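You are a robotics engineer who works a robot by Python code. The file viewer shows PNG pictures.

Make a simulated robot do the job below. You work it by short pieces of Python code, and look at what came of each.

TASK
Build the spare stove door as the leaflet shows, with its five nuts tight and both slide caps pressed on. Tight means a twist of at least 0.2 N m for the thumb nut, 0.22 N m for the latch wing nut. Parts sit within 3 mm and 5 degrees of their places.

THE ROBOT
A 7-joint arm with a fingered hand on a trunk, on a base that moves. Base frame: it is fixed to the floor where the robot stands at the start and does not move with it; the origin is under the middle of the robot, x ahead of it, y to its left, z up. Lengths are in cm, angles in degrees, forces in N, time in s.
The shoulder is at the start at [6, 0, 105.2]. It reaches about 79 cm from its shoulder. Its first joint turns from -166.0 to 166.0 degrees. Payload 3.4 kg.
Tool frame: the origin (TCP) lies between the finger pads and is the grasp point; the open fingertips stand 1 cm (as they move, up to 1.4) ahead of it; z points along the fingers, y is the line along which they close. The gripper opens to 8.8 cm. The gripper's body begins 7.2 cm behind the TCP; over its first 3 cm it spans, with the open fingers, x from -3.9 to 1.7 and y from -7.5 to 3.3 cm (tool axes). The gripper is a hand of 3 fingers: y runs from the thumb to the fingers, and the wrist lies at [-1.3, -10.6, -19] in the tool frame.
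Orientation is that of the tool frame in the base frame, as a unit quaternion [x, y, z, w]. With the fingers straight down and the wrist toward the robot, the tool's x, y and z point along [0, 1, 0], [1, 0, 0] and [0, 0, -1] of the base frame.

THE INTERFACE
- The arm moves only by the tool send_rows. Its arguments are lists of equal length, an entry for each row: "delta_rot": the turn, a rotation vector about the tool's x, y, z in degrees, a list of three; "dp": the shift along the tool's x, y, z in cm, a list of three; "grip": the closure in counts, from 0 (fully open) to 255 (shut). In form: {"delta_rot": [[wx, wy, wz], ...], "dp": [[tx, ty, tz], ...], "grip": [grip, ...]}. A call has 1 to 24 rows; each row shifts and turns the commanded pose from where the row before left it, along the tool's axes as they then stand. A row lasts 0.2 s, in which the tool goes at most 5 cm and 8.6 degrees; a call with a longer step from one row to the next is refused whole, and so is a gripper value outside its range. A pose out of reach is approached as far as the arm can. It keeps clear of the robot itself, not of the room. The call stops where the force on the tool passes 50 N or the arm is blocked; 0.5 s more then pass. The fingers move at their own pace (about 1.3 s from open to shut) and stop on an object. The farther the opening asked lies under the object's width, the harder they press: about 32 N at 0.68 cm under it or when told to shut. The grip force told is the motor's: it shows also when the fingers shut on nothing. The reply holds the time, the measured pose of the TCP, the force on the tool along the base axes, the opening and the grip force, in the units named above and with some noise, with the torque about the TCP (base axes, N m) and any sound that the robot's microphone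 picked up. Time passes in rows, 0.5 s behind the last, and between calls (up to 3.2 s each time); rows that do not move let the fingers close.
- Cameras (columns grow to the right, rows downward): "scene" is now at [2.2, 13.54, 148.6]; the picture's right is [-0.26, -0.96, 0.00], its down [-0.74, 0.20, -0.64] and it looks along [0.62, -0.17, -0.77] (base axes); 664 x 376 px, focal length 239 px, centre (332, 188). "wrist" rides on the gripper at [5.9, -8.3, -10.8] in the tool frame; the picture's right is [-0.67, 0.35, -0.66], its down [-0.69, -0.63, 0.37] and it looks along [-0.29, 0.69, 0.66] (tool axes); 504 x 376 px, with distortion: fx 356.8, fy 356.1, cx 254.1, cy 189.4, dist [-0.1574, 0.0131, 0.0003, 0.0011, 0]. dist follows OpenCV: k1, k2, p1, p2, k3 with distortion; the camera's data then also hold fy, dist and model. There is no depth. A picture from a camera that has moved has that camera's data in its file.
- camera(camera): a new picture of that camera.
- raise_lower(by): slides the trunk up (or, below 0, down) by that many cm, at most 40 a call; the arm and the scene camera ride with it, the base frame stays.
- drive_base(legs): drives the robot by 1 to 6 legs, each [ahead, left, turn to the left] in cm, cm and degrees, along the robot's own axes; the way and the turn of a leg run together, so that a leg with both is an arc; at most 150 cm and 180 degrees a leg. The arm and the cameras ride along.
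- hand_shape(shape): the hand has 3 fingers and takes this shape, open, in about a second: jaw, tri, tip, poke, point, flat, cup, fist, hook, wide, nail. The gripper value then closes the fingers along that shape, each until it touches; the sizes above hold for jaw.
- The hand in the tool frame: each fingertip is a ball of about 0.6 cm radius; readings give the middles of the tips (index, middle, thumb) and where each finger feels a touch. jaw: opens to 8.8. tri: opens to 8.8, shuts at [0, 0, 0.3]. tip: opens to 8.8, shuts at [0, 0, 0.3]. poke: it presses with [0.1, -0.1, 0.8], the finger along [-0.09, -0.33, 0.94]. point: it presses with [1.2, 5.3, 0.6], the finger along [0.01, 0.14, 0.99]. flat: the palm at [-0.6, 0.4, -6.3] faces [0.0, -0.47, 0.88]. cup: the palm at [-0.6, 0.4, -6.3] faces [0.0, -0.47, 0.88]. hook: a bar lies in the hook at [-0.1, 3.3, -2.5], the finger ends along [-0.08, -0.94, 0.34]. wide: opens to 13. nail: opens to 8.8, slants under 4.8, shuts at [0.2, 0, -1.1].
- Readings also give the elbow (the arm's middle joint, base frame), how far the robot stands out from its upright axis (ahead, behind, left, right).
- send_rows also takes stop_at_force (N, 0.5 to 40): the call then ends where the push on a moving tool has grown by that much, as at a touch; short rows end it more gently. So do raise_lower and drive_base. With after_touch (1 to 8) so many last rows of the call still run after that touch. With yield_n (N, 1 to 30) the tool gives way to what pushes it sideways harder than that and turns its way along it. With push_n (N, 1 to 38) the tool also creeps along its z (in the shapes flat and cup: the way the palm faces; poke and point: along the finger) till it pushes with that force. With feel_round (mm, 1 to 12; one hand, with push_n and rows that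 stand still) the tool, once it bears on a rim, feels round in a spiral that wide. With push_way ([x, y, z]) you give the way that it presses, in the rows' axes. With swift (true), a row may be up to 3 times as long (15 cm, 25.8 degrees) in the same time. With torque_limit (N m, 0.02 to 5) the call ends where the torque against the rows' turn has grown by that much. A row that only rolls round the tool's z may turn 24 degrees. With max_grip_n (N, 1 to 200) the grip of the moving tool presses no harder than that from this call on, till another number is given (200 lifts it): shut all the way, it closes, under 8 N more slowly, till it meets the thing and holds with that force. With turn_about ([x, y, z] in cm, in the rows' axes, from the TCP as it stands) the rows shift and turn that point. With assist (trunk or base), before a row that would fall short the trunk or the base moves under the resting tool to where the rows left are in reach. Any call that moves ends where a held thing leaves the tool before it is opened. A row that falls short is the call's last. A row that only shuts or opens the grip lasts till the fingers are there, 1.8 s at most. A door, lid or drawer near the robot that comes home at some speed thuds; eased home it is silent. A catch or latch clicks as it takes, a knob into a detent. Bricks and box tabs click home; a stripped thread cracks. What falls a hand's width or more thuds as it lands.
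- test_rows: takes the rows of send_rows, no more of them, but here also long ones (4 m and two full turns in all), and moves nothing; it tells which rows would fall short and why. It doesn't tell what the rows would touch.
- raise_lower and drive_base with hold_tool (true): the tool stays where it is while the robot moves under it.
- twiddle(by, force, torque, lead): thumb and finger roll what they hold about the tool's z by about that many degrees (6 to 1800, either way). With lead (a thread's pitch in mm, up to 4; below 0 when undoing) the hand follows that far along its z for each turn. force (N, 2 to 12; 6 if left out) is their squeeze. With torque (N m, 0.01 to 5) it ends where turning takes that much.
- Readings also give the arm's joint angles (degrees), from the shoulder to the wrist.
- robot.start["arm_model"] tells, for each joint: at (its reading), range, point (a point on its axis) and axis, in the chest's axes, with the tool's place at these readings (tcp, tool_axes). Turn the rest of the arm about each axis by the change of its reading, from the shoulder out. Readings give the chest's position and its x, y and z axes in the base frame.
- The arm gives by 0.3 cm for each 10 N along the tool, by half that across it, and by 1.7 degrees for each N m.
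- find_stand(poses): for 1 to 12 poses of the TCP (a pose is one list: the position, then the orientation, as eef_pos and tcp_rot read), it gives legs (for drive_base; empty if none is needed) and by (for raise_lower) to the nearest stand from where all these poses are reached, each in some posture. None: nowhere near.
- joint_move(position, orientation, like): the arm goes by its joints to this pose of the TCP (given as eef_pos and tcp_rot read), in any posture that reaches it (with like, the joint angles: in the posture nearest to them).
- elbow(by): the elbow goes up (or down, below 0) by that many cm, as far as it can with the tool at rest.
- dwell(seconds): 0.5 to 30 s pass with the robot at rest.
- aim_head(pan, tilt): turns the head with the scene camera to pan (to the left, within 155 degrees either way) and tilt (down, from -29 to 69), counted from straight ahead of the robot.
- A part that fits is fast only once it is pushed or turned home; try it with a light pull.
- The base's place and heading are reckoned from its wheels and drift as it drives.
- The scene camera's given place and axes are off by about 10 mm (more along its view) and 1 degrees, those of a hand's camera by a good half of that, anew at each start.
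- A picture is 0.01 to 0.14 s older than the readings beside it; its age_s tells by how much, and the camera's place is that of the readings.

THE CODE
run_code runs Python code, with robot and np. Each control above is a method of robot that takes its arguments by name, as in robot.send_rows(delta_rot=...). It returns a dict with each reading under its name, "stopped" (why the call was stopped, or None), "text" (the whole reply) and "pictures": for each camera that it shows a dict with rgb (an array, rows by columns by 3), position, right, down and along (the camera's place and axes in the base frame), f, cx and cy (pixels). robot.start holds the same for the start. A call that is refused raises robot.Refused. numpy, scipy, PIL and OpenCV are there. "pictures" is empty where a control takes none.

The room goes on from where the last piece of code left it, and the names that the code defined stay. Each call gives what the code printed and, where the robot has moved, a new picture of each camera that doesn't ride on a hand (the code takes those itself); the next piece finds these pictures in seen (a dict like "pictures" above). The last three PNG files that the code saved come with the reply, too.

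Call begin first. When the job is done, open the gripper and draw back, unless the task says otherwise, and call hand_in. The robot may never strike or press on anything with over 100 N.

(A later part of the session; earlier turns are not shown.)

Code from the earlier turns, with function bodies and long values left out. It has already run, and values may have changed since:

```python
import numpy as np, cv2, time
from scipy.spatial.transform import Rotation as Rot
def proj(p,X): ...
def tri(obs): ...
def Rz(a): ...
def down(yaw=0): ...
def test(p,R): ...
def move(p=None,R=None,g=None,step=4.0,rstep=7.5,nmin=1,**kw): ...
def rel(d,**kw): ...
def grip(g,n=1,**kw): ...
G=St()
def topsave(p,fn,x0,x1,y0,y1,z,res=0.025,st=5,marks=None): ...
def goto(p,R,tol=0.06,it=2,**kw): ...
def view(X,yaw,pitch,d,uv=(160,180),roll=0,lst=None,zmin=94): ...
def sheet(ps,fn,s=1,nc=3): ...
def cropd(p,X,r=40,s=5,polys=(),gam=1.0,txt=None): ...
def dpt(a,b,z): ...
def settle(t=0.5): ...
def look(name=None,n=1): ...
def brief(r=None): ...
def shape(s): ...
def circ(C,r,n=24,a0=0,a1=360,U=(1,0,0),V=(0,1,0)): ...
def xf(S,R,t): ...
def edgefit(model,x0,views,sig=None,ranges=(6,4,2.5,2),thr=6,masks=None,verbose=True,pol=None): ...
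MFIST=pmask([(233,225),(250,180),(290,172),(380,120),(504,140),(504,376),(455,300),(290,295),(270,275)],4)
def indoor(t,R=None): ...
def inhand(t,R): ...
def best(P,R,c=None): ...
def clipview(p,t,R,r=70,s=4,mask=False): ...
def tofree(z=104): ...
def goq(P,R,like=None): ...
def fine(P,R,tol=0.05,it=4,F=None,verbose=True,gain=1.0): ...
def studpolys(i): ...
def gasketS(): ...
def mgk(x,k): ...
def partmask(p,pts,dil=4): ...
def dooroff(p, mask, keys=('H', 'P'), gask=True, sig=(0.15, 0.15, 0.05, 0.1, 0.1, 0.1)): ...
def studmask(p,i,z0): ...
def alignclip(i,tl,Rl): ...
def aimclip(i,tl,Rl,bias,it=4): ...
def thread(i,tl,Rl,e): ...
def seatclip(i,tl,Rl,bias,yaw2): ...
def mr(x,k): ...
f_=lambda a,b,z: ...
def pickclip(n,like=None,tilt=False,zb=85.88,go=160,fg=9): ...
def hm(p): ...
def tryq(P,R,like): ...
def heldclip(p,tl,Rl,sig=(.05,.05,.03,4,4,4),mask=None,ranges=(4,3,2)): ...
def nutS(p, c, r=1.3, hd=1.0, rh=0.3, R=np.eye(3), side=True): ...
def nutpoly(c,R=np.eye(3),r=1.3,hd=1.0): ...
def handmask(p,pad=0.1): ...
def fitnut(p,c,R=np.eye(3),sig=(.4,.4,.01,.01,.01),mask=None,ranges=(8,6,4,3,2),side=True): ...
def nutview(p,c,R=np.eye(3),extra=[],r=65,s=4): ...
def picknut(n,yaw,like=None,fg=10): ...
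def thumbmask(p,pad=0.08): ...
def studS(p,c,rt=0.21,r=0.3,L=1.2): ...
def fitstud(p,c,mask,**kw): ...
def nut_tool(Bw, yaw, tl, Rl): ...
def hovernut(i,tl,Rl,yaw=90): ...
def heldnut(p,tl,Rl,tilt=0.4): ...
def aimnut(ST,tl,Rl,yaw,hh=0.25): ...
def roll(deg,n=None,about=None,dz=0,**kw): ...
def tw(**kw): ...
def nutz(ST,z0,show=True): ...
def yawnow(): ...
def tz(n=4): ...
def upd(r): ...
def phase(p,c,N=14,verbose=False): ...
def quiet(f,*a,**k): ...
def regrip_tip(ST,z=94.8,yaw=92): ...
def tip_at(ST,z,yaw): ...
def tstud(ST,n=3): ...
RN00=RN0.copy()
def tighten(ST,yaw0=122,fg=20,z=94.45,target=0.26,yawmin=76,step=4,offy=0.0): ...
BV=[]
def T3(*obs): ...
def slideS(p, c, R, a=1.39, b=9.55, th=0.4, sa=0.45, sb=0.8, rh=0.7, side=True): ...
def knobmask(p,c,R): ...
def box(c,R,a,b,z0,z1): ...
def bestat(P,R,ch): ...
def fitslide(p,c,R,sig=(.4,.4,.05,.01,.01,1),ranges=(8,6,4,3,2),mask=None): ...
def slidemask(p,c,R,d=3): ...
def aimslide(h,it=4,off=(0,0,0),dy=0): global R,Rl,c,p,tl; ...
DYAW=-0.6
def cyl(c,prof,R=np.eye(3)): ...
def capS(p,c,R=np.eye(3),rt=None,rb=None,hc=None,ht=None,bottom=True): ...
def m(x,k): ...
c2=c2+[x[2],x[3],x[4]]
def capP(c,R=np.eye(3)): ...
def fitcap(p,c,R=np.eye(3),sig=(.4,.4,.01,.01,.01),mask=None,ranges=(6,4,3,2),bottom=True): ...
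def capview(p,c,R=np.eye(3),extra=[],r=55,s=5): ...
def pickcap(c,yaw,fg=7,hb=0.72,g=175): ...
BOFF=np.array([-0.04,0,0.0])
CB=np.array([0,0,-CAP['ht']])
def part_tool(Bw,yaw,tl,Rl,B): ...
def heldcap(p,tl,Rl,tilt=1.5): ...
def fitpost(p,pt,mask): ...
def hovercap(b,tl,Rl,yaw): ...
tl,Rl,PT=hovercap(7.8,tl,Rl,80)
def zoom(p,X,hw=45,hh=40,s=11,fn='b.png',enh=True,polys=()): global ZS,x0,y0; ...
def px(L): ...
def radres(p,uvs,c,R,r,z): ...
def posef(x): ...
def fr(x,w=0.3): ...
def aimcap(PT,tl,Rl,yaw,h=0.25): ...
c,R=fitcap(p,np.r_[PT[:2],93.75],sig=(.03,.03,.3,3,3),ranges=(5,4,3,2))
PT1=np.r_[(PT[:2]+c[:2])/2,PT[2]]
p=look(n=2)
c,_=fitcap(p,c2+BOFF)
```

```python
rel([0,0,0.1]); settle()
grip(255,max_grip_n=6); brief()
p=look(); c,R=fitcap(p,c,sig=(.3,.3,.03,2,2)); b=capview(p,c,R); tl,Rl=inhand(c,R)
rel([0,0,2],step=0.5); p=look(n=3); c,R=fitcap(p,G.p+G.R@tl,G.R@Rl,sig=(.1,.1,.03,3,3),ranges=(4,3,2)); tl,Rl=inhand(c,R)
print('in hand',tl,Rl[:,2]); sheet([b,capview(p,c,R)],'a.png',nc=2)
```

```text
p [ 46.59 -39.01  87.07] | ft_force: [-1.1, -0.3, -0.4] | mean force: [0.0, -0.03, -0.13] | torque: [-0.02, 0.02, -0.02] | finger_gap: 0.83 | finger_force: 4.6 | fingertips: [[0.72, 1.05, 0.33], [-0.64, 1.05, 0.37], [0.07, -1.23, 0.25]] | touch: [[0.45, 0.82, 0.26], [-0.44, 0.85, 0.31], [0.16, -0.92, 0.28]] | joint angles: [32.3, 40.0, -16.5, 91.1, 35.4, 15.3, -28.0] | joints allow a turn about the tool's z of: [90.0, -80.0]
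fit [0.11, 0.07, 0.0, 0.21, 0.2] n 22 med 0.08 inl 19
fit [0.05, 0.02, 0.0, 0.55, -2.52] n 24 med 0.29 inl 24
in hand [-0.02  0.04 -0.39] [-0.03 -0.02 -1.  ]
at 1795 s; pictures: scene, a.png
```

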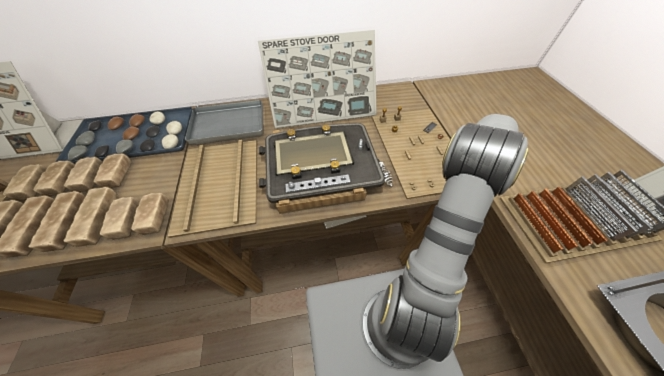

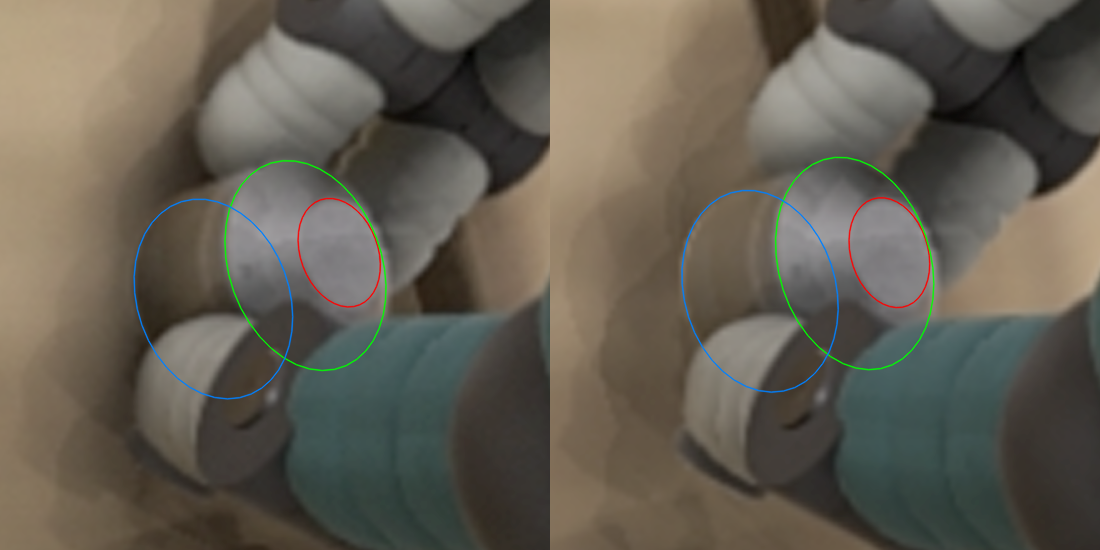

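```python
Rl=RN00.copy()
tofree(102); print(test([46,-5,103],down(35))[:50]); move([46,-5,103],down(35),step=3); print(G.q)
_hc=heldcap
def heldcap(p,tl,Rl,tilt=0.5): return _hc(p,tl,Rl,tilt)
tl,Rl,PT=hovercap(-7.8,tl,Rl,75); print(PT)
p=look(n=4); _=zoom(p,G.p+G.R@tl-[0,0,0.8],polys=capP(G.p+G.R@tl,G.R@Rl),fn='b.png'); brief()
```

```text
every row is in reach
fingertips at the last pose,
[ 15.    1.1  -4.2 111.8  39.3  50.3 -75. ]
[ 11.3   9.4   1.4 118.   49.3  43.4 -94.2]
fit [0.2, 0.15, 0.0, 0.03, 0.23] n 30 med 0.53 inl 23
in hand [-0.08  0.28 -0.39] [-0.  0. -1.]
fit [0.05, 0.0, -0.0] n 17 med 0.4 inl 17
[  13.6   17.     2.4  107.2   42.9   60.7 -109.5]
fit [-0.05, -0.06, -0.0, -0.06, 2.55] n 25 med 0.4 inl 21
in hand [-0.08  0.22 -0.39] [-0.05  0.01 -1.  ]
fit [-0.0, -0.03, -0.0] n 11 med 0.08 inl 10
post offsets [array([ 0.05,  0.  , -0.  ]), array([-0.  , -0.03, -0.  ])]
[45.86  2.54 92.7 ]
p [45.55  2.18 95.6 ] | ft_force: [-0.5, -0.4, -0.2] | mean force: [0.04, 0.29, -0.19] | torque: [-0.01, -0.01, 0.0] | finger_gap: 0.9 | finger_force: 4.4 | fingertips: [[0.66, 1.14, 0.28], [-0.81, 1.02, 0.41], [-0.01, -1.17, 0.3]] | touch: [[0.45, 0.82, 0.18], [-0.42, 0.78, 0.34], [-0.02, -0.77, 0.15]] | joint angles: [13.6, 17.0, 2.4, 107.2, 42.9, 60.7, -109.5]
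at 1806 s; pictures: scene, a.png, b.png
```

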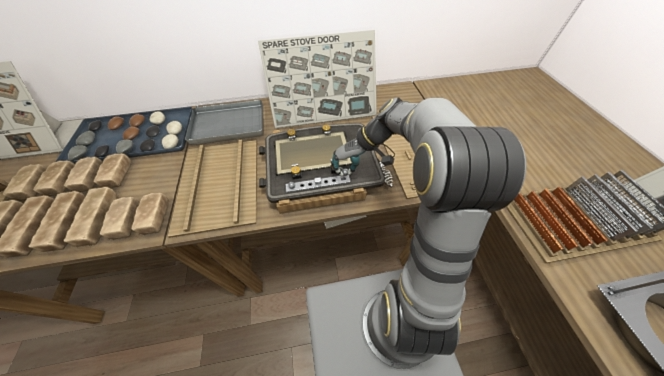

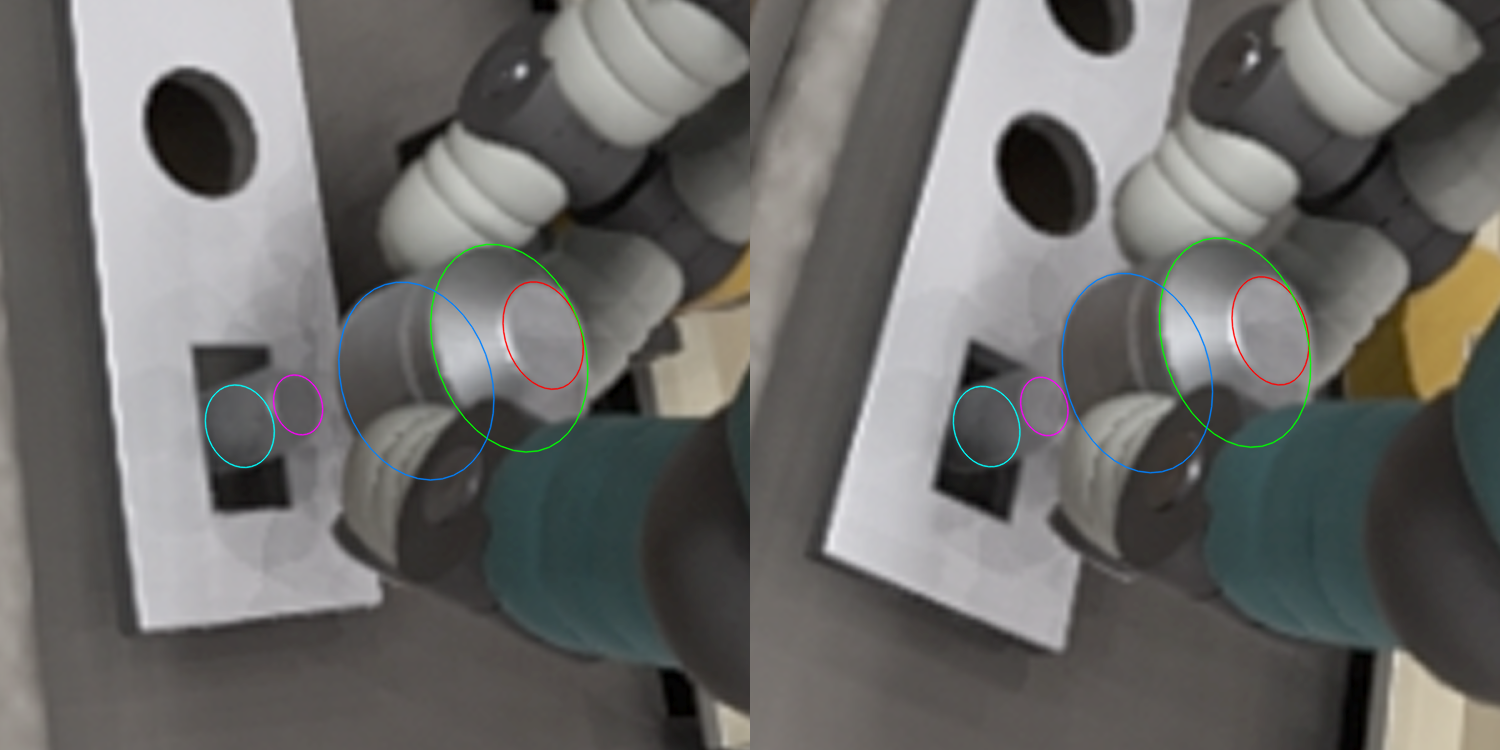

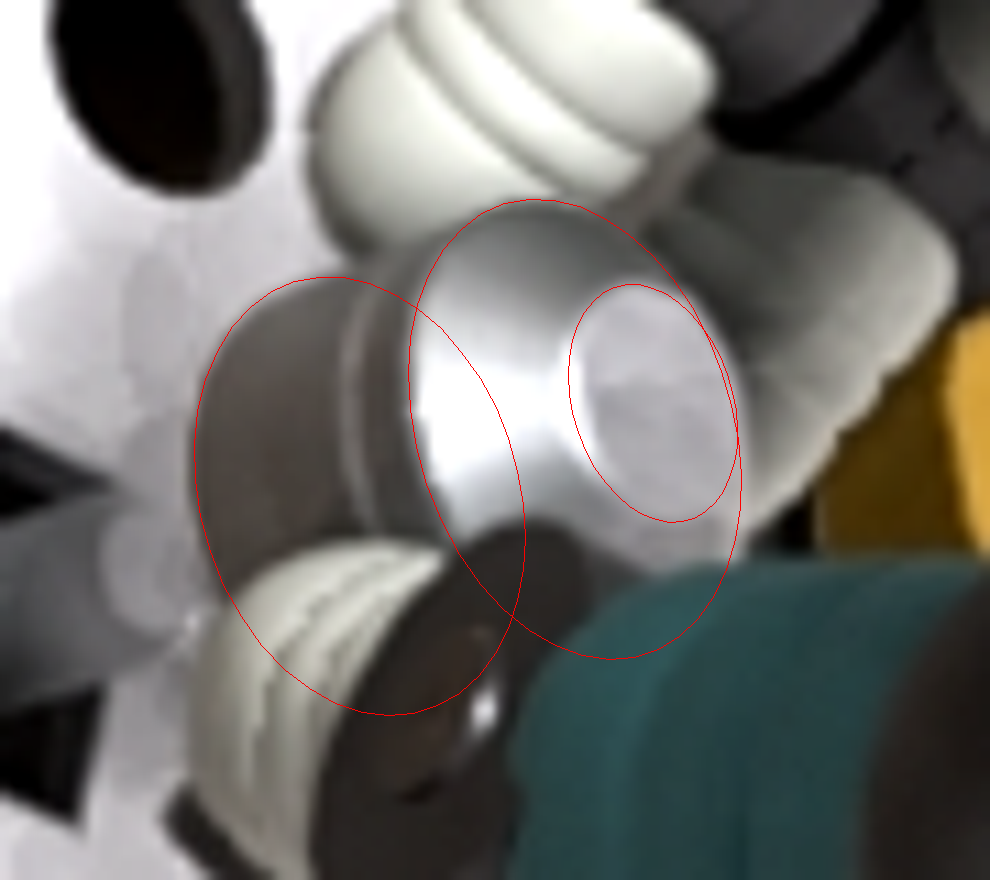

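```python
tl=tl+[0.04,-0.06,-0.07]
aimcap(PT,tl,Rl,75); z0=G.p[2]
r=rel([0,0,-1.25],step=0.12,stop_at_force=3); settle(); print(z0-G.p[2]); brief()
p=look(n=3); c=G.p+G.R@tl; dd=c+G.R@Rl@CB-PT; print('cap bottom',dd); a=zoom(p,c-[0,0,1],s=8,polys=capP(c,G.R@Rl),fn=None)
if dd[2]<-0.5:
    grip(165); rel([0,0,2.8],step=0.5); goto(np.r_[PT[:2],96.2],down(75),it=1)
    p=look(n=4); c,R=fitcap(p,np.r_[PT[:2],93.4],sig=(.03,.03,.3,3,3),ranges=(5,4,3,2)); print(c,c-PT,R[:,2])
    sheet([a,zoom(p,c-[0,0,0.8],s=8,fn=None,polys=capP(c,R))],'a.png',nc=2)
else: sheet([a],'a.png',nc=1)
```

```text
fine 2 err [-0.    0.04  0.02] 0.3
1.1002798079574205
p [45.89  2.52 93.  ] | ft_force: [1.5, -0.2, 0.8] | mean force: [2.05, 0.23, -0.03] | torque: [0.03, -0.04, -0.03] | finger_gap: 0.56 | finger_force: 5.8 | fingertips: [[0.66, 0.82, 0.26], [-0.66, 0.77, 0.42], [0.0, -0.84, 0.18]] | touch: [[0.61, 0.79, 0.27], [-0.39, 0.69, 0.79], [-0.04, -0.79, 0.18]] | joint angles: [14.3, 18.9, 3.5, 110.3, 46.5, 55.2, -115.8]
cap bottom [ 0.12  0.15 -0.82]
fit [-0.07, 0.01, 0.05, -0.68, -0.6] n 38 med 0.21 inl 35
[45.78  2.56 93.44] [-0.08  0.02  0.74] [-0.01  0.01  1.  ]
at 1818 s; pictures: scene, a.png
```

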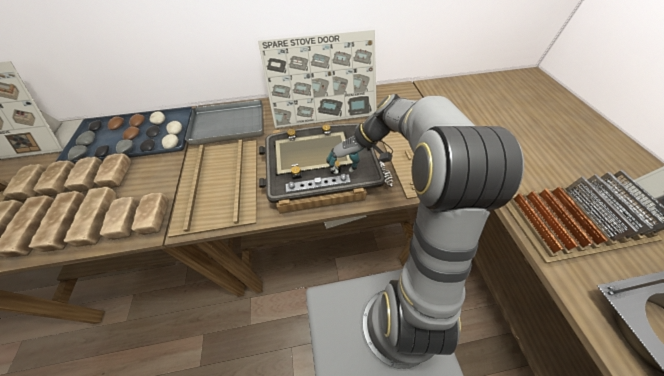

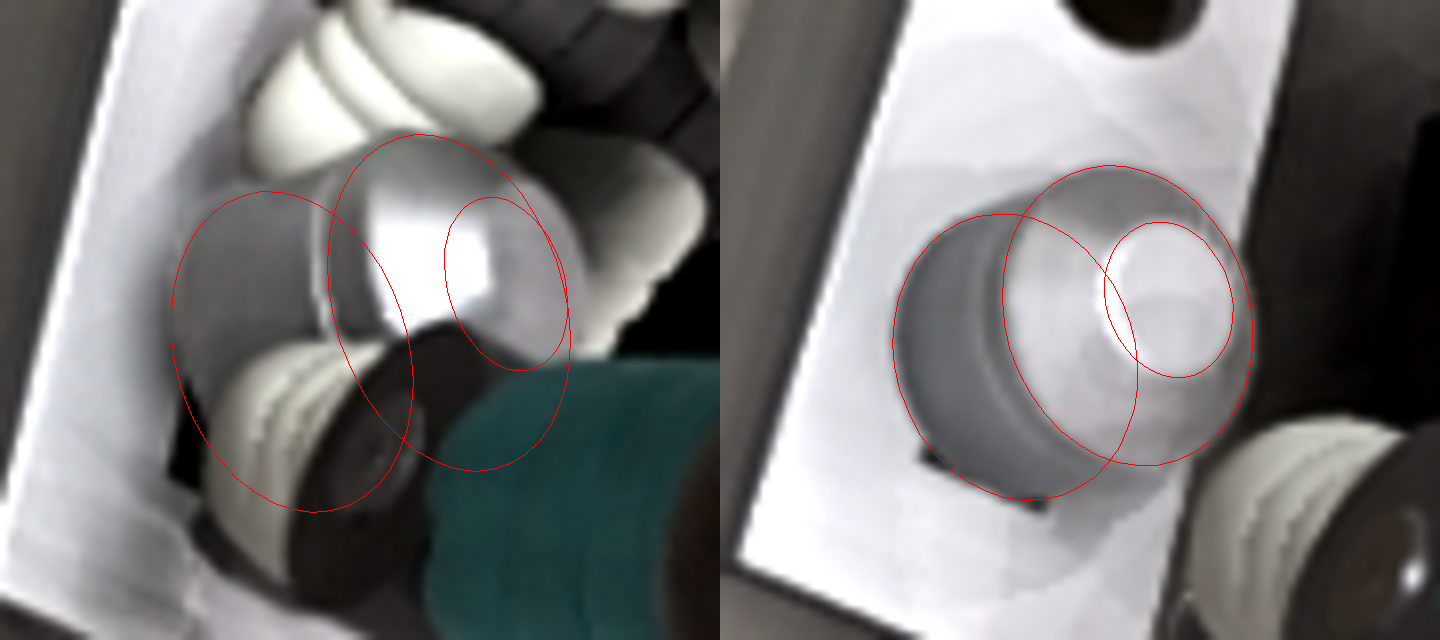

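```python
PT2=np.r_[(PT[:2]+c[:2])/2,PT[2]]
rel([0,0,3],step=1.5); shape('poke'); brief()
FD=np.array([-0.09,-0.33,0.94]); FD/=np.linalg.norm(FD)
def poke_pose(Xw,yaw,tipc):
    R0=down(yaw); a=R0@FD; v=np.cross(a,[0,0,-1]); R=Rot.from_rotvec(v/np.linalg.norm(v)*np.arcsin(np.linalg.norm(v))).as_matrix()@R0
    return Xw+[0,0,0.6]-R@tipc,R
tips=[]
for i in range(5): settle(); tips.append(G.r['fingertips'])
tips=np.mean(tips,0); print(tips); TC=tips[0]
for yw in (0,30,60,90):
    Pt,Rt=poke_pose(np.r_[PT2[:2],93.4],yw,TC); print(yw,Pt,test(Pt,Rt)[:40],best(Pt,Rt))
```

```text
p [45.97  2.73 99.2 ] | ft_force: [0.3, 0.3, -0.2] | torque: [0.01, 0.04, -0.03] | finger_gap: 0.0 | finger_force: 0.1 | fingertips: [[0.17, 0.37, 0.29], [-0.81, -0.35, -3.74], [1.08, 0.01, -3.26]] | joint angles: [13.1, 14.6, 2.9, 103.2, 40.7, 65.2, -104.3]
[[ 0.19 -0.05  0.3 ]
 [-0.82 -0.3  -3.89]
 [ 0.57 -0.25 -3.38]]
0 [45.77  2.34 94.28] every row is in reach
fingertips at the  None
30 [45.88  2.34 94.28] every row is in reach
fingertips at the  (11, array([ 19.,   6.,   4., 136., -83., -39.,  53.]), array([ 12.,  -3., 131.]))
60 [45.98  2.41 94.28] every row is in reach
fingertips at the  (31, array([  16.,   20.,   -4.,  116., -110.,  -64.,   57.]), array([ 18.,  -4., 128.]))
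90 [46.03  2.51 94.28] every row is in reach
fingertips at the  (44, array([  54.,   47.,   51.,   92.,   21.,   71., -107.]), array([ 20., -16., 121.]))
at 1824 s; pictures: scene
```

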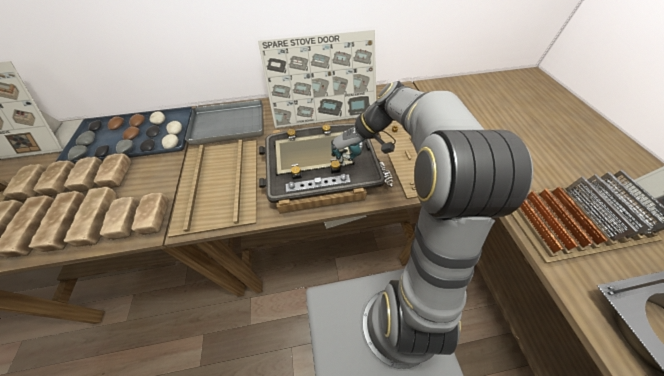

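```python
def tipavg(n=4,i=0):
    t=[]
    for k in range(n): settle(); t.append(G.r['fingertips'][i])
    return np.mean(t,0)
Pt,Rt=poke_pose(np.r_[PT2[:2],93.4],75,TC); move(Pt+[0,0,3],Rt,step=1.5,rstep=5); TC=tipavg(); print(TC,G.q)
Pt,Rt=poke_pose(np.r_[PT2[:2],93.4],75,TC); move(Pt+[0,0,0.5],Rt,step=0.6); settle(); fine(Pt+[0,0,0.5],Rt,it=3,tol=0.05)
r=rel([0,0,-0.9],step=0.1,stop_at_force=2); settle(); brief(); tp=G.p+G.R@tipavg(); print('tip',tp,tp[2]-0.6,PT2)
p=look(n=3); sheet([cropd(p,np.r_[PT2[:2],93.2],90,4,capP(np.r_[PT2[:2],93.4]),0.8)],'a.png',nc=1)
```

```text
[ 0.15 -0.05  0.31] [  22.2   24.1    3.8  103.2   57.    75.1 -119.1]
fine 2 err [ 0.01 -0.03  0.05] 0.69
p [45.85  2.51 94.14] | ft_force: [-0.9, -0.5, 3.2] | mean force: [0.04, -0.54, 2.86] | torque: [-0.01, 0.02, -0.03] | finger_gap: 0.0 | finger_force: 0.1 | fingertips: [[0.26, 0.05, 0.29], [-0.82, -0.3, -3.89], [0.55, -0.24, -3.39]] | touch: [[-0.08, 0.05, 0.77], -, -] | joint angles: [20.2, 27.6, 1.5, 104.7, 59.0, 72.9, -123.2]
tip [45.62  2.66 93.93] 93.32518160477302 [45.82  2.55 92.7 ]
at 1838 s; pictures: scene, a.png
```

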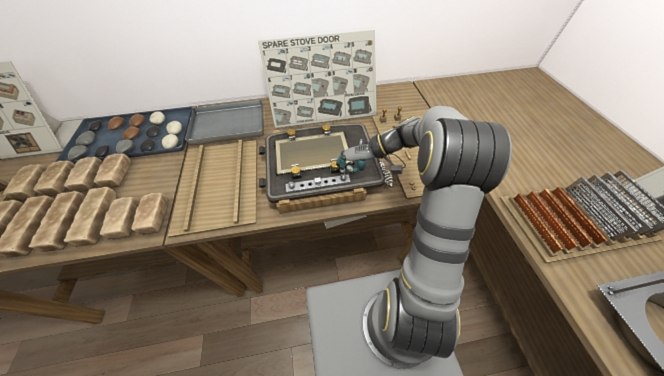

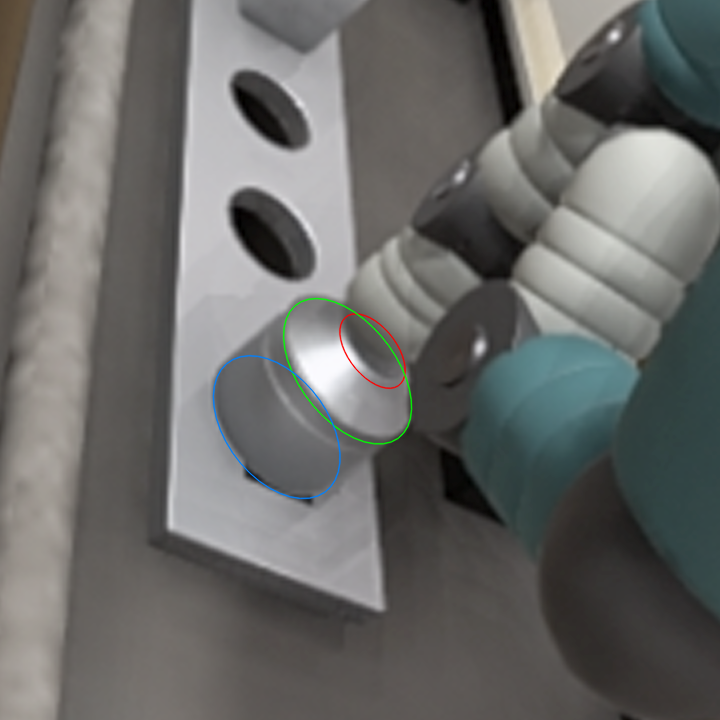

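```python
rel([0,0,0.3]); rel([0.15,-0.1,0]); r=rel([0,0,-0.6],step=0.1,stop_at_force=2)
def press(N,rows=8,**kw):
    r=upd(robot.send_rows(delta_rot=[[0,0,0]]*rows,dp=[[0,0,0]]*rows,grip=[G.g]*rows,push_n=N,**kw))
    t=r['text'].split('\n'); i=[k for k,l in enumerate(t) if l.startswith('head pan')]
    print(N,G.p,r.get('mean force'),G.F,'tip',G.p+G.R@np.array(r['fingertips'][0]),r['stopped'],t[i[0]+1:] if i else '')
    return r
for N in (8,15,22,30): press(N)
rel([0,0,2],step=0.5); settle()
p=look(n=3); c,R=fitcap(p,np.r_[PT2[:2],93.4],sig=(.03,.03,.3,3,3),ranges=(5,4,3,2),mask=np.zeros((376,504),bool)); print(c,R[:,2]); sheet([cropd(p,np.r_[PT2[:2],93.2],90,4,capP(c,R),0.8)],'a.png',nc=1)
```

```text
SOUND heard snap
TEXT heard: snap
STOPPED: stopped in row 6: the force on the tool changed by as much as was asked; the commanded pose now lies on the row's line, as far along as the tool got
8 [46.17  2.44 94.01] [0.39, 0.52, 6.39] [0.  1.7 6.7] tip [45.99  2.54 93.87] None []
15 [46.21  2.39 93.95] [0.76, 0.79, 13.41] [-0.2  0.4 16. ] tip [46.01  2.69 93.72] None []
22 [46.2   2.43 93.84] [1.12, 1.69, 20.25] [ 0.9  2.6 22.6] tip [46.    2.73 93.61] None []
30 [46.24  2.4  93.77] [0.63, 2.74, 28.56] [ 0.7  3.3 30. ] tip [45.99  2.53 93.65] None []
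fit [-0.0, -0.01, -0.02, -0.91, 0.25] n 41 med 0.28 inl 37
[45.82  2.55 93.38] [0.   0.02 1.  ]
at 1851 s; pictures: scene, a.png
```

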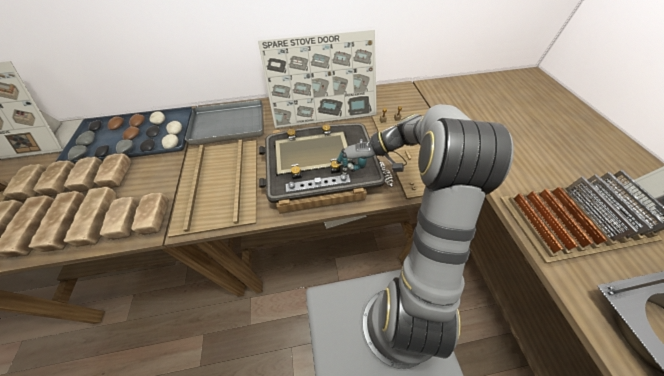

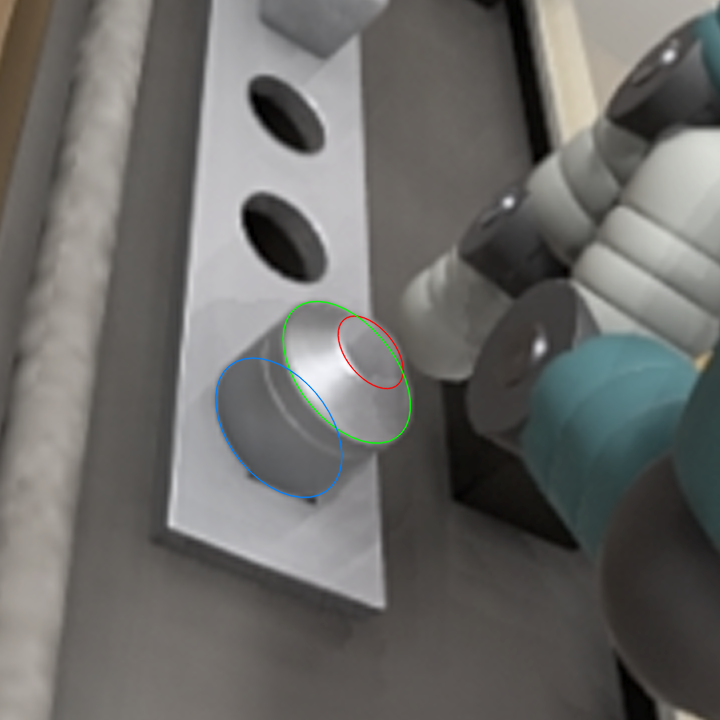

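```python
rel([0,0,3],step=1.5)
Pt,Rt=poke_pose(np.r_[PT1[:2],93.4],85,TC); print(test(Pt+[0,0,4],Rt)[:30]); move(Pt+[0,0,4.5],Rt,step=2.5,rstep=5); print(G.q)
move(Pt+[0,0,0.5],Rt,step=0.8); settle(); fine(Pt+[0,0,0.5],Rt,it=3,tol=0.05); print('tip',G.p+G.R@tipavg(),PT1)
r=rel([0,0,-0.9],step=0.1,stop_at_force=2); settle(); print('tip',G.p+G.R@tipavg(2))
for N in (8,16,25): press(N)
rel([0,0,2],step=0.5); settle()
p=look(n=3); c,R=fitcap(p,np.r_[PT1[:2],93.4],sig=(.03,.03,.3,3,3),ranges=(5,4,3,2),mask=np.zeros((376,504),bool)); print(c,R[:,2]); sheet([cropd(p,np.r_[PT1[:2],93.2],90,4,capP(c,R),0.8)],'a.png',nc=1)
```

```text
every row is in reach
fingerti
[   6.3   24.7   11.5   99.5   58.9   66.2 -109.3]
fine 2 err [-0.03 -0.03  0.02] 0.35
tip [45.87 17.86 94.61] [45.92 18.14 92.7 ]
STOPPED: stopped in row 10: the force on the tool changed by as much as was asked; the commanded pose now lies on the row's line, as far along as the tool got
tip [46.   18.27 93.83]
8 [46.15 18.05 94.01] [0.64, 1.35, 6.39] [1.8 3.2 8.1] tip [45.92 18.1  93.82] None []
SOUND heard snap
TEXT heard: snap
16 [46.18 18.07 93.95] [1.67, 2.73, 13.84] [ 2.   2.4 15. ] tip [45.96 18.12 93.76] None ['heard: snap']
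25 [46.2  18.04 93.89] [1.28, 2.53, 22.88] [ 1.   2.2 24.6] tip [46.01 18.24 93.67] None []
fit [0.01, -0.02, 0.17, 0.15, 1.39] n 36 med 0.25 inl 33
[45.95 18.12 93.57] [ 0.02 -0.    1.  ]
at 1873 s; pictures: scene, a.png
```

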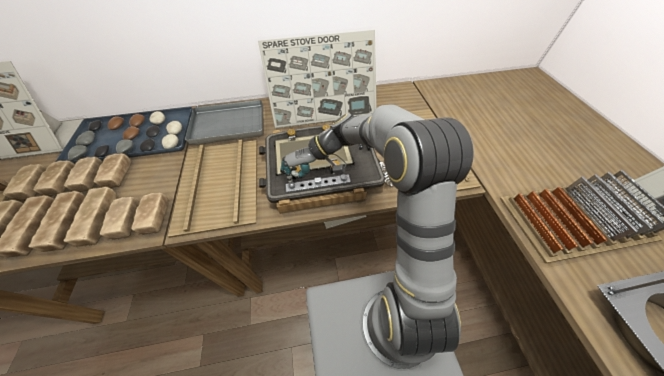

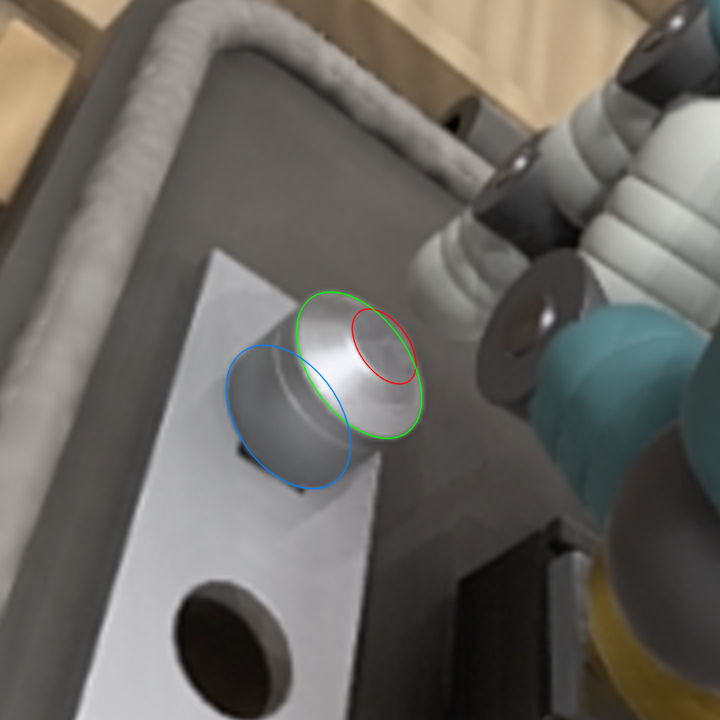

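```python
tofree(104); shape('fist')
SP=dpt(-0.51,-15.95,95.4); print(SP)
LV=[]
view(dpt(-12.4,0,92.5),60,0,22,uv=(150,170),lst=LV,zmin=98)
view(SP-[0,0,1.5],70,0,19,uv=(160,180),lst=LV,zmin=96.5)
view(SP-[0,0,1.5],20,0,19,uv=(160,180),lst=LV,zmin=96.5)
view(SP-[0,0,1.5],-20,20,19,uv=(160,180),lst=LV,zmin=96.5)
view(SP-[0,0,1.5],-45,0,19,uv=(160,180),lst=LV,zmin=96.5)
sheet([v['rgb'] for v in LV],'a.png',nc=3)
sheet([cropd(v,SP-[0,0.5,2],75,5,[],0.75) for v in LV[1:]],'b.png',nc=2)
```

```text
[57.64 -5.72 95.37]
0 [45.91 10.35 92.47] 60 0 [47.61  4.03 99.18] [10.1, 11.9, 2.8, 106.6, 42.3, 54.0, -90.7]
1 [57.64 -5.72 93.87] 70 0 [ 60.74 -10.11  98.56] [20.7, 61.9, -0.1, 28.7, 36.9, 89.7, -90.9]
2 [57.64 -5.72 93.87] 20 0 [ 56.28 -10.53  98.38] [14.1, 24.0, -7.2, 91.8, 41.0, 41.6, -65.8]
3 [57.64 -5.72 93.87] -20 20 [55.04 -9.17 99.14] [-10.8, 31.1, -30.2, 79.0, 15.4, 57.1, 0.2]
4 [57.64 -5.72 93.87] -45 0 [52.66 -6.72 98.28] [-47.5, 21.1, -54.2, 106.2, -13.8, 34.2, 53.9]
at 1887 s; pictures: scene, a.png, b.png
```

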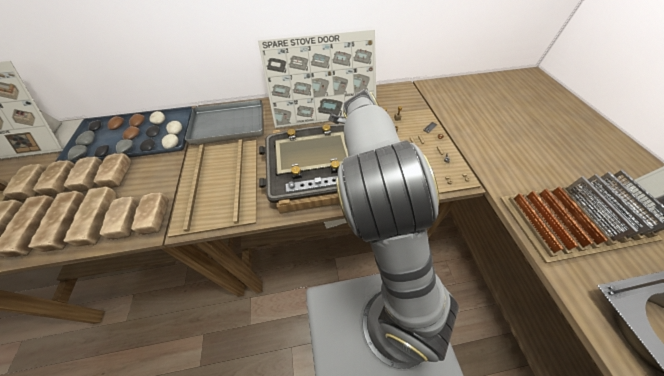

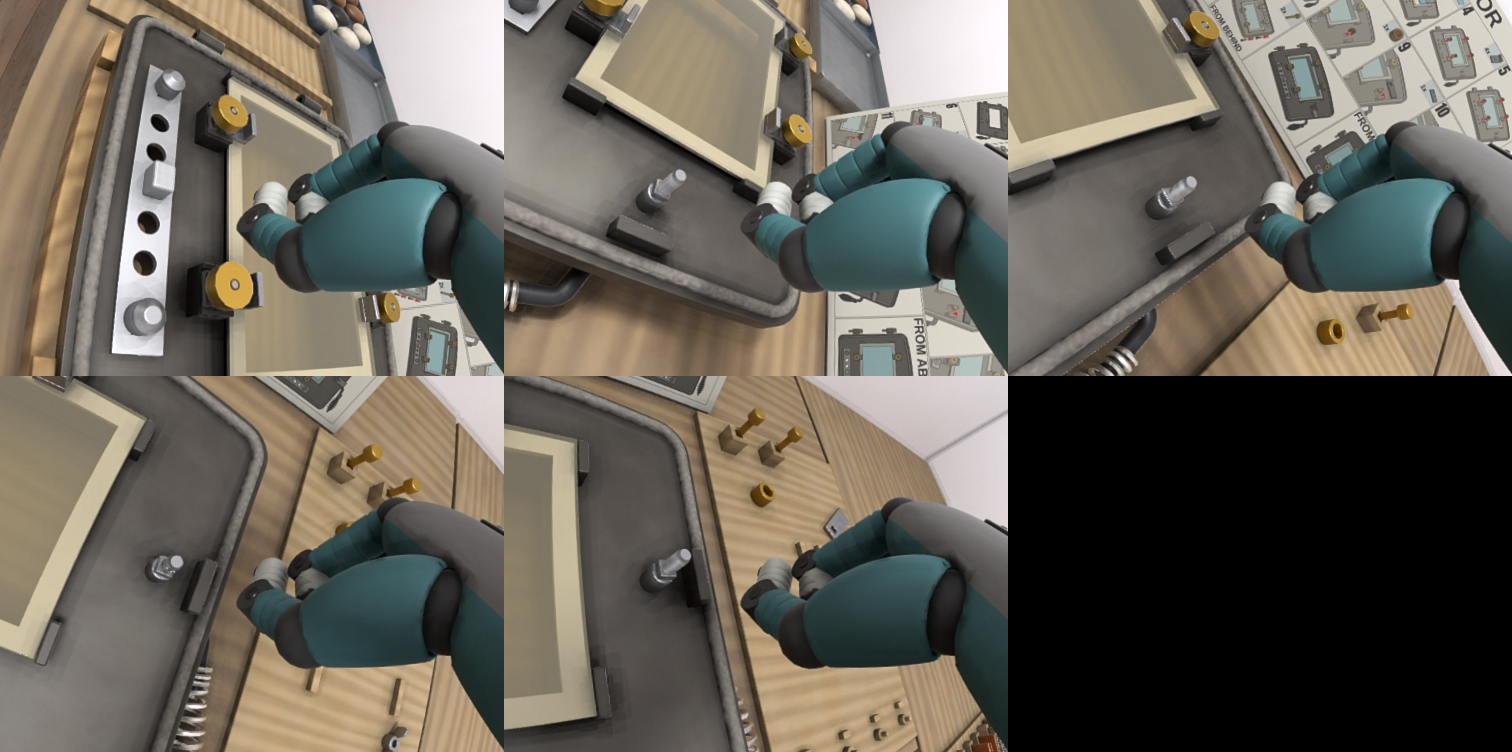

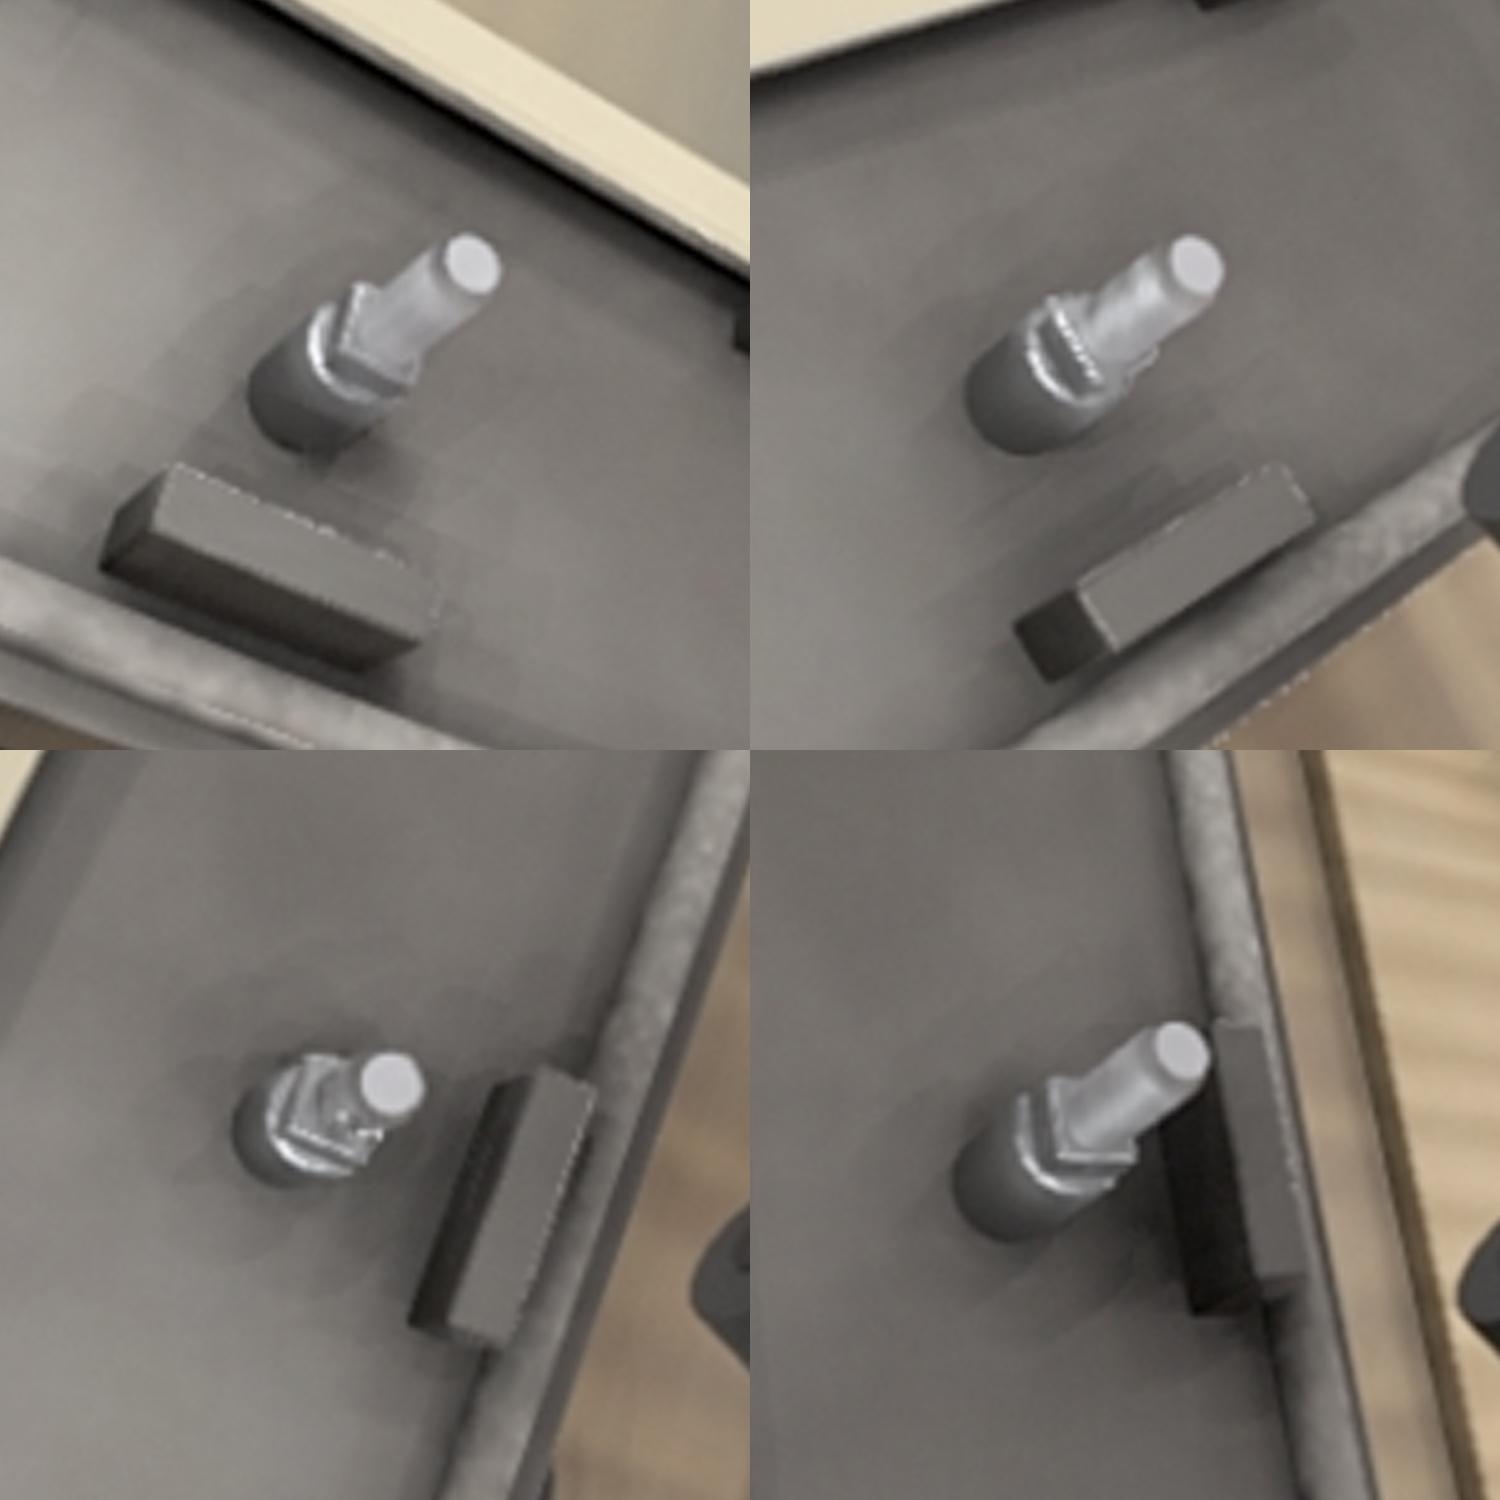

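```python
Xc=SP-[0,0.5,2]
def cpx(i,u):
    uv=proj(LV[i],Xc); ox,oy=((i-1)%2)*750,((i-1)//2)*750
    return (LV[i],np.array([int(uv[0]),int(uv[1])])+ (np.array(u)-[ox+375,oy+375])/5)
def T4(name,*o):
    r=tri([cpx(i,u) for i,u in o]); print(name,r[0],indoor(r[0]),r[1]); return r[0]
tp=T4('top',(1,(472,263)),(2,(1197,262)),(3,(390,1081)),(4,(1183,1049)))
q1=T4('sq near-right',(1,(343,348)),(2,(1100,382)),(3,(366,1161)),(4,(1132,1158)))
q2=T4('sq near-left',(1,(358,285)),(2,(1053,299)),(3,(288,1130)),(4,(1058,1155)))
b1=T4('blk near-left',(1,(176,465)),(2,(1078,590)),(3,(447,1325)),(4,(1256,1280)))
b2=T4('blk near-right',(1,(152,530)),(2,(1114,652)),(3,(500,1347)),(4,(1305,1275)))
b3=T4('blk far-right',(1,(425,645)),(2,(1314,518)),(3,(595,1086)),(4,(1260,1024)))
# caps against the slide in one picture
p=LV[0]; c,R=fitslide(p,dpt(-12.4,0,91.79),Rz(DYAW),sig=(.3,.3,.2,.5,.5,1),ranges=(5,4,3,2),mask=MFIST|partmask(p,capP(np.r_[PT1[:2],93.4]),2)|partmask(p,capP(np.r_[PT2[:2],93.4]),2)); print(indoor(c,R))
ims=[]
for b in (7.8,-7.8):
    cc,_=fitcap(p,c+R@[0,b,1.6],sig=(.02,.02,.3,.01,.01),ranges=(4,3,2),mask=MFIST); print(R.T@(cc-c)); ims.append(capview(p,cc,r=45,s=7))
sheet(ims,'a.png',nc=2)
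```

```text
top [57.62 -5.71 95.33] [ -0.53 -15.93  95.36] [2.1, 0.4, 0.8, 1.4]
sq near-right [57.2  -6.15 93.5 ] [ -0.94 -16.38  93.53] [1.6, 0.3, 1.4, 1.4]
sq near-left [57.2  -5.25 93.48] [ -0.95 -15.48  93.51] [2.5, 2.2, 1.5, 1.5]
blk near-left [56.03 -7.84 92.9 ] [ -2.09 -18.09  92.93] [0.5, 0.2, 0.6, 0.8]
blk near-right [56.05 -8.56 92.85] [ -2.07 -18.8   92.88] [0.9, 0.6, 0.8, 1.5]
blk far-right [59.21 -8.58 92.87] [  1.09 -18.8   92.9 ] [2.3, 0.3, 1.0, 1.3]
fit [-0.04, -0.05, 0.05, -0.11, 0.1, 0.38] n 74 med 0.14 inl 74
(array([-12.44,  -0.05,  91.84]), array([-0.11,  0.1 ,  0.38]))
fit [0.04, -0.0, 0.09, -0.0, 0.0] n 41 med 0.24 inl 39
[0.04 7.8  1.69]
fit [-0.01, 0.05, -0.11, -0.0, 0.0] n 42 med 0.22 inl 38
[-0.01 -7.75  1.49]
at 1887 s; pictures: a.png
```

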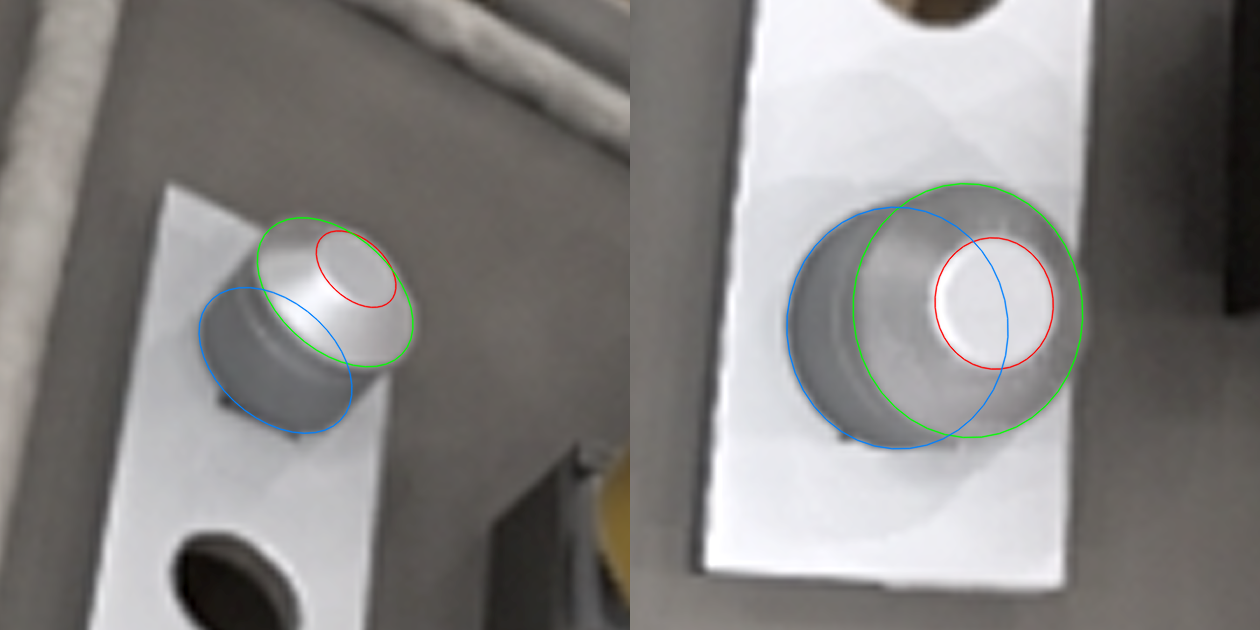

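```python
SP=np.array([57.62,-5.71,95.33])
bu=T3((0,(181,26)),(2,(94,208)),(4,(51,17)),(5,(121,236)))
def tubeS(p,c,R=np.eye(3),ro=1.15,ri=0.72,h=1.6,side=True):
    v=R.T@(p['position']-c); az=np.degrees(np.arctan2(v[1],v[0]))
    S=[circ([0,0,0],ro,28),circ([0,0,0],ri,20)]
    if side: S.append(circ([0,0,-h],ro,12,az-70,az+70))
    return xf(np.concatenate(S),R,c)
vs=[BV[i] for i in (0,2,4,5)]
x=edgefit(lambda x,k:tubeS(vs[k],bu+x[:3],np.eye(3),1.15+x[3],0.72+x[4],1.6+x[5]),np.zeros(6),vs,masks=[MFIST]*4,thr=10,ranges=(4,3,2,2),sig=[.3]*3+[.2]*3)
bu=bu+x[:3]; BU=dict(ro=1.15+x[3],ri=0.72+x[4],h=1.6+x[5]); print(bu,BU)
def tubeP(c,R=np.eye(3),D=None): D=D or BU; return cyl(c,[(D['ro'],0),(D['ri'],0),(D['ro'],-D['h'])],R)
ims=[cropd(v,bu-[0,0,0.7],35,6,tubeP(bu),0.8) for v in (BV[2],BV[5])]
wa=T3((1,(318,112)),(4,(196,254)),(6,(254,103)),(7,(224,32)),(9,(166,71)))
ims+=[cropd(BV[i],wa,30,7,[],0.8) for i in (4,6,7,9)]
sheet(ims,'a.png',nc=3)
topsave(BV[4],'b.png',63,73,-42,-32,86.3,res=0.0125,st=1)
```

```text
(array([ 69.76, -23.08,  87.1 ]), [0.6, 1.2, 2.0, 1.4])
fit [-0.04, 0.02, 0.32, -0.02, -0.02, -0.04] n 227 med 0.37 inl 188
[ 69.72 -23.05  87.42] {'ro': np.float64(1.1338731097066814), 'ri': np.float64(0.7003383369968329), 'h': np.float64(1.5645594542800372)}
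(array([ 62.37, -38.4 ,  86.58]), [0.7, 1.4, 0.1, 0.6, 0.9])
at 1887 s; pictures: a.png, b.png
```

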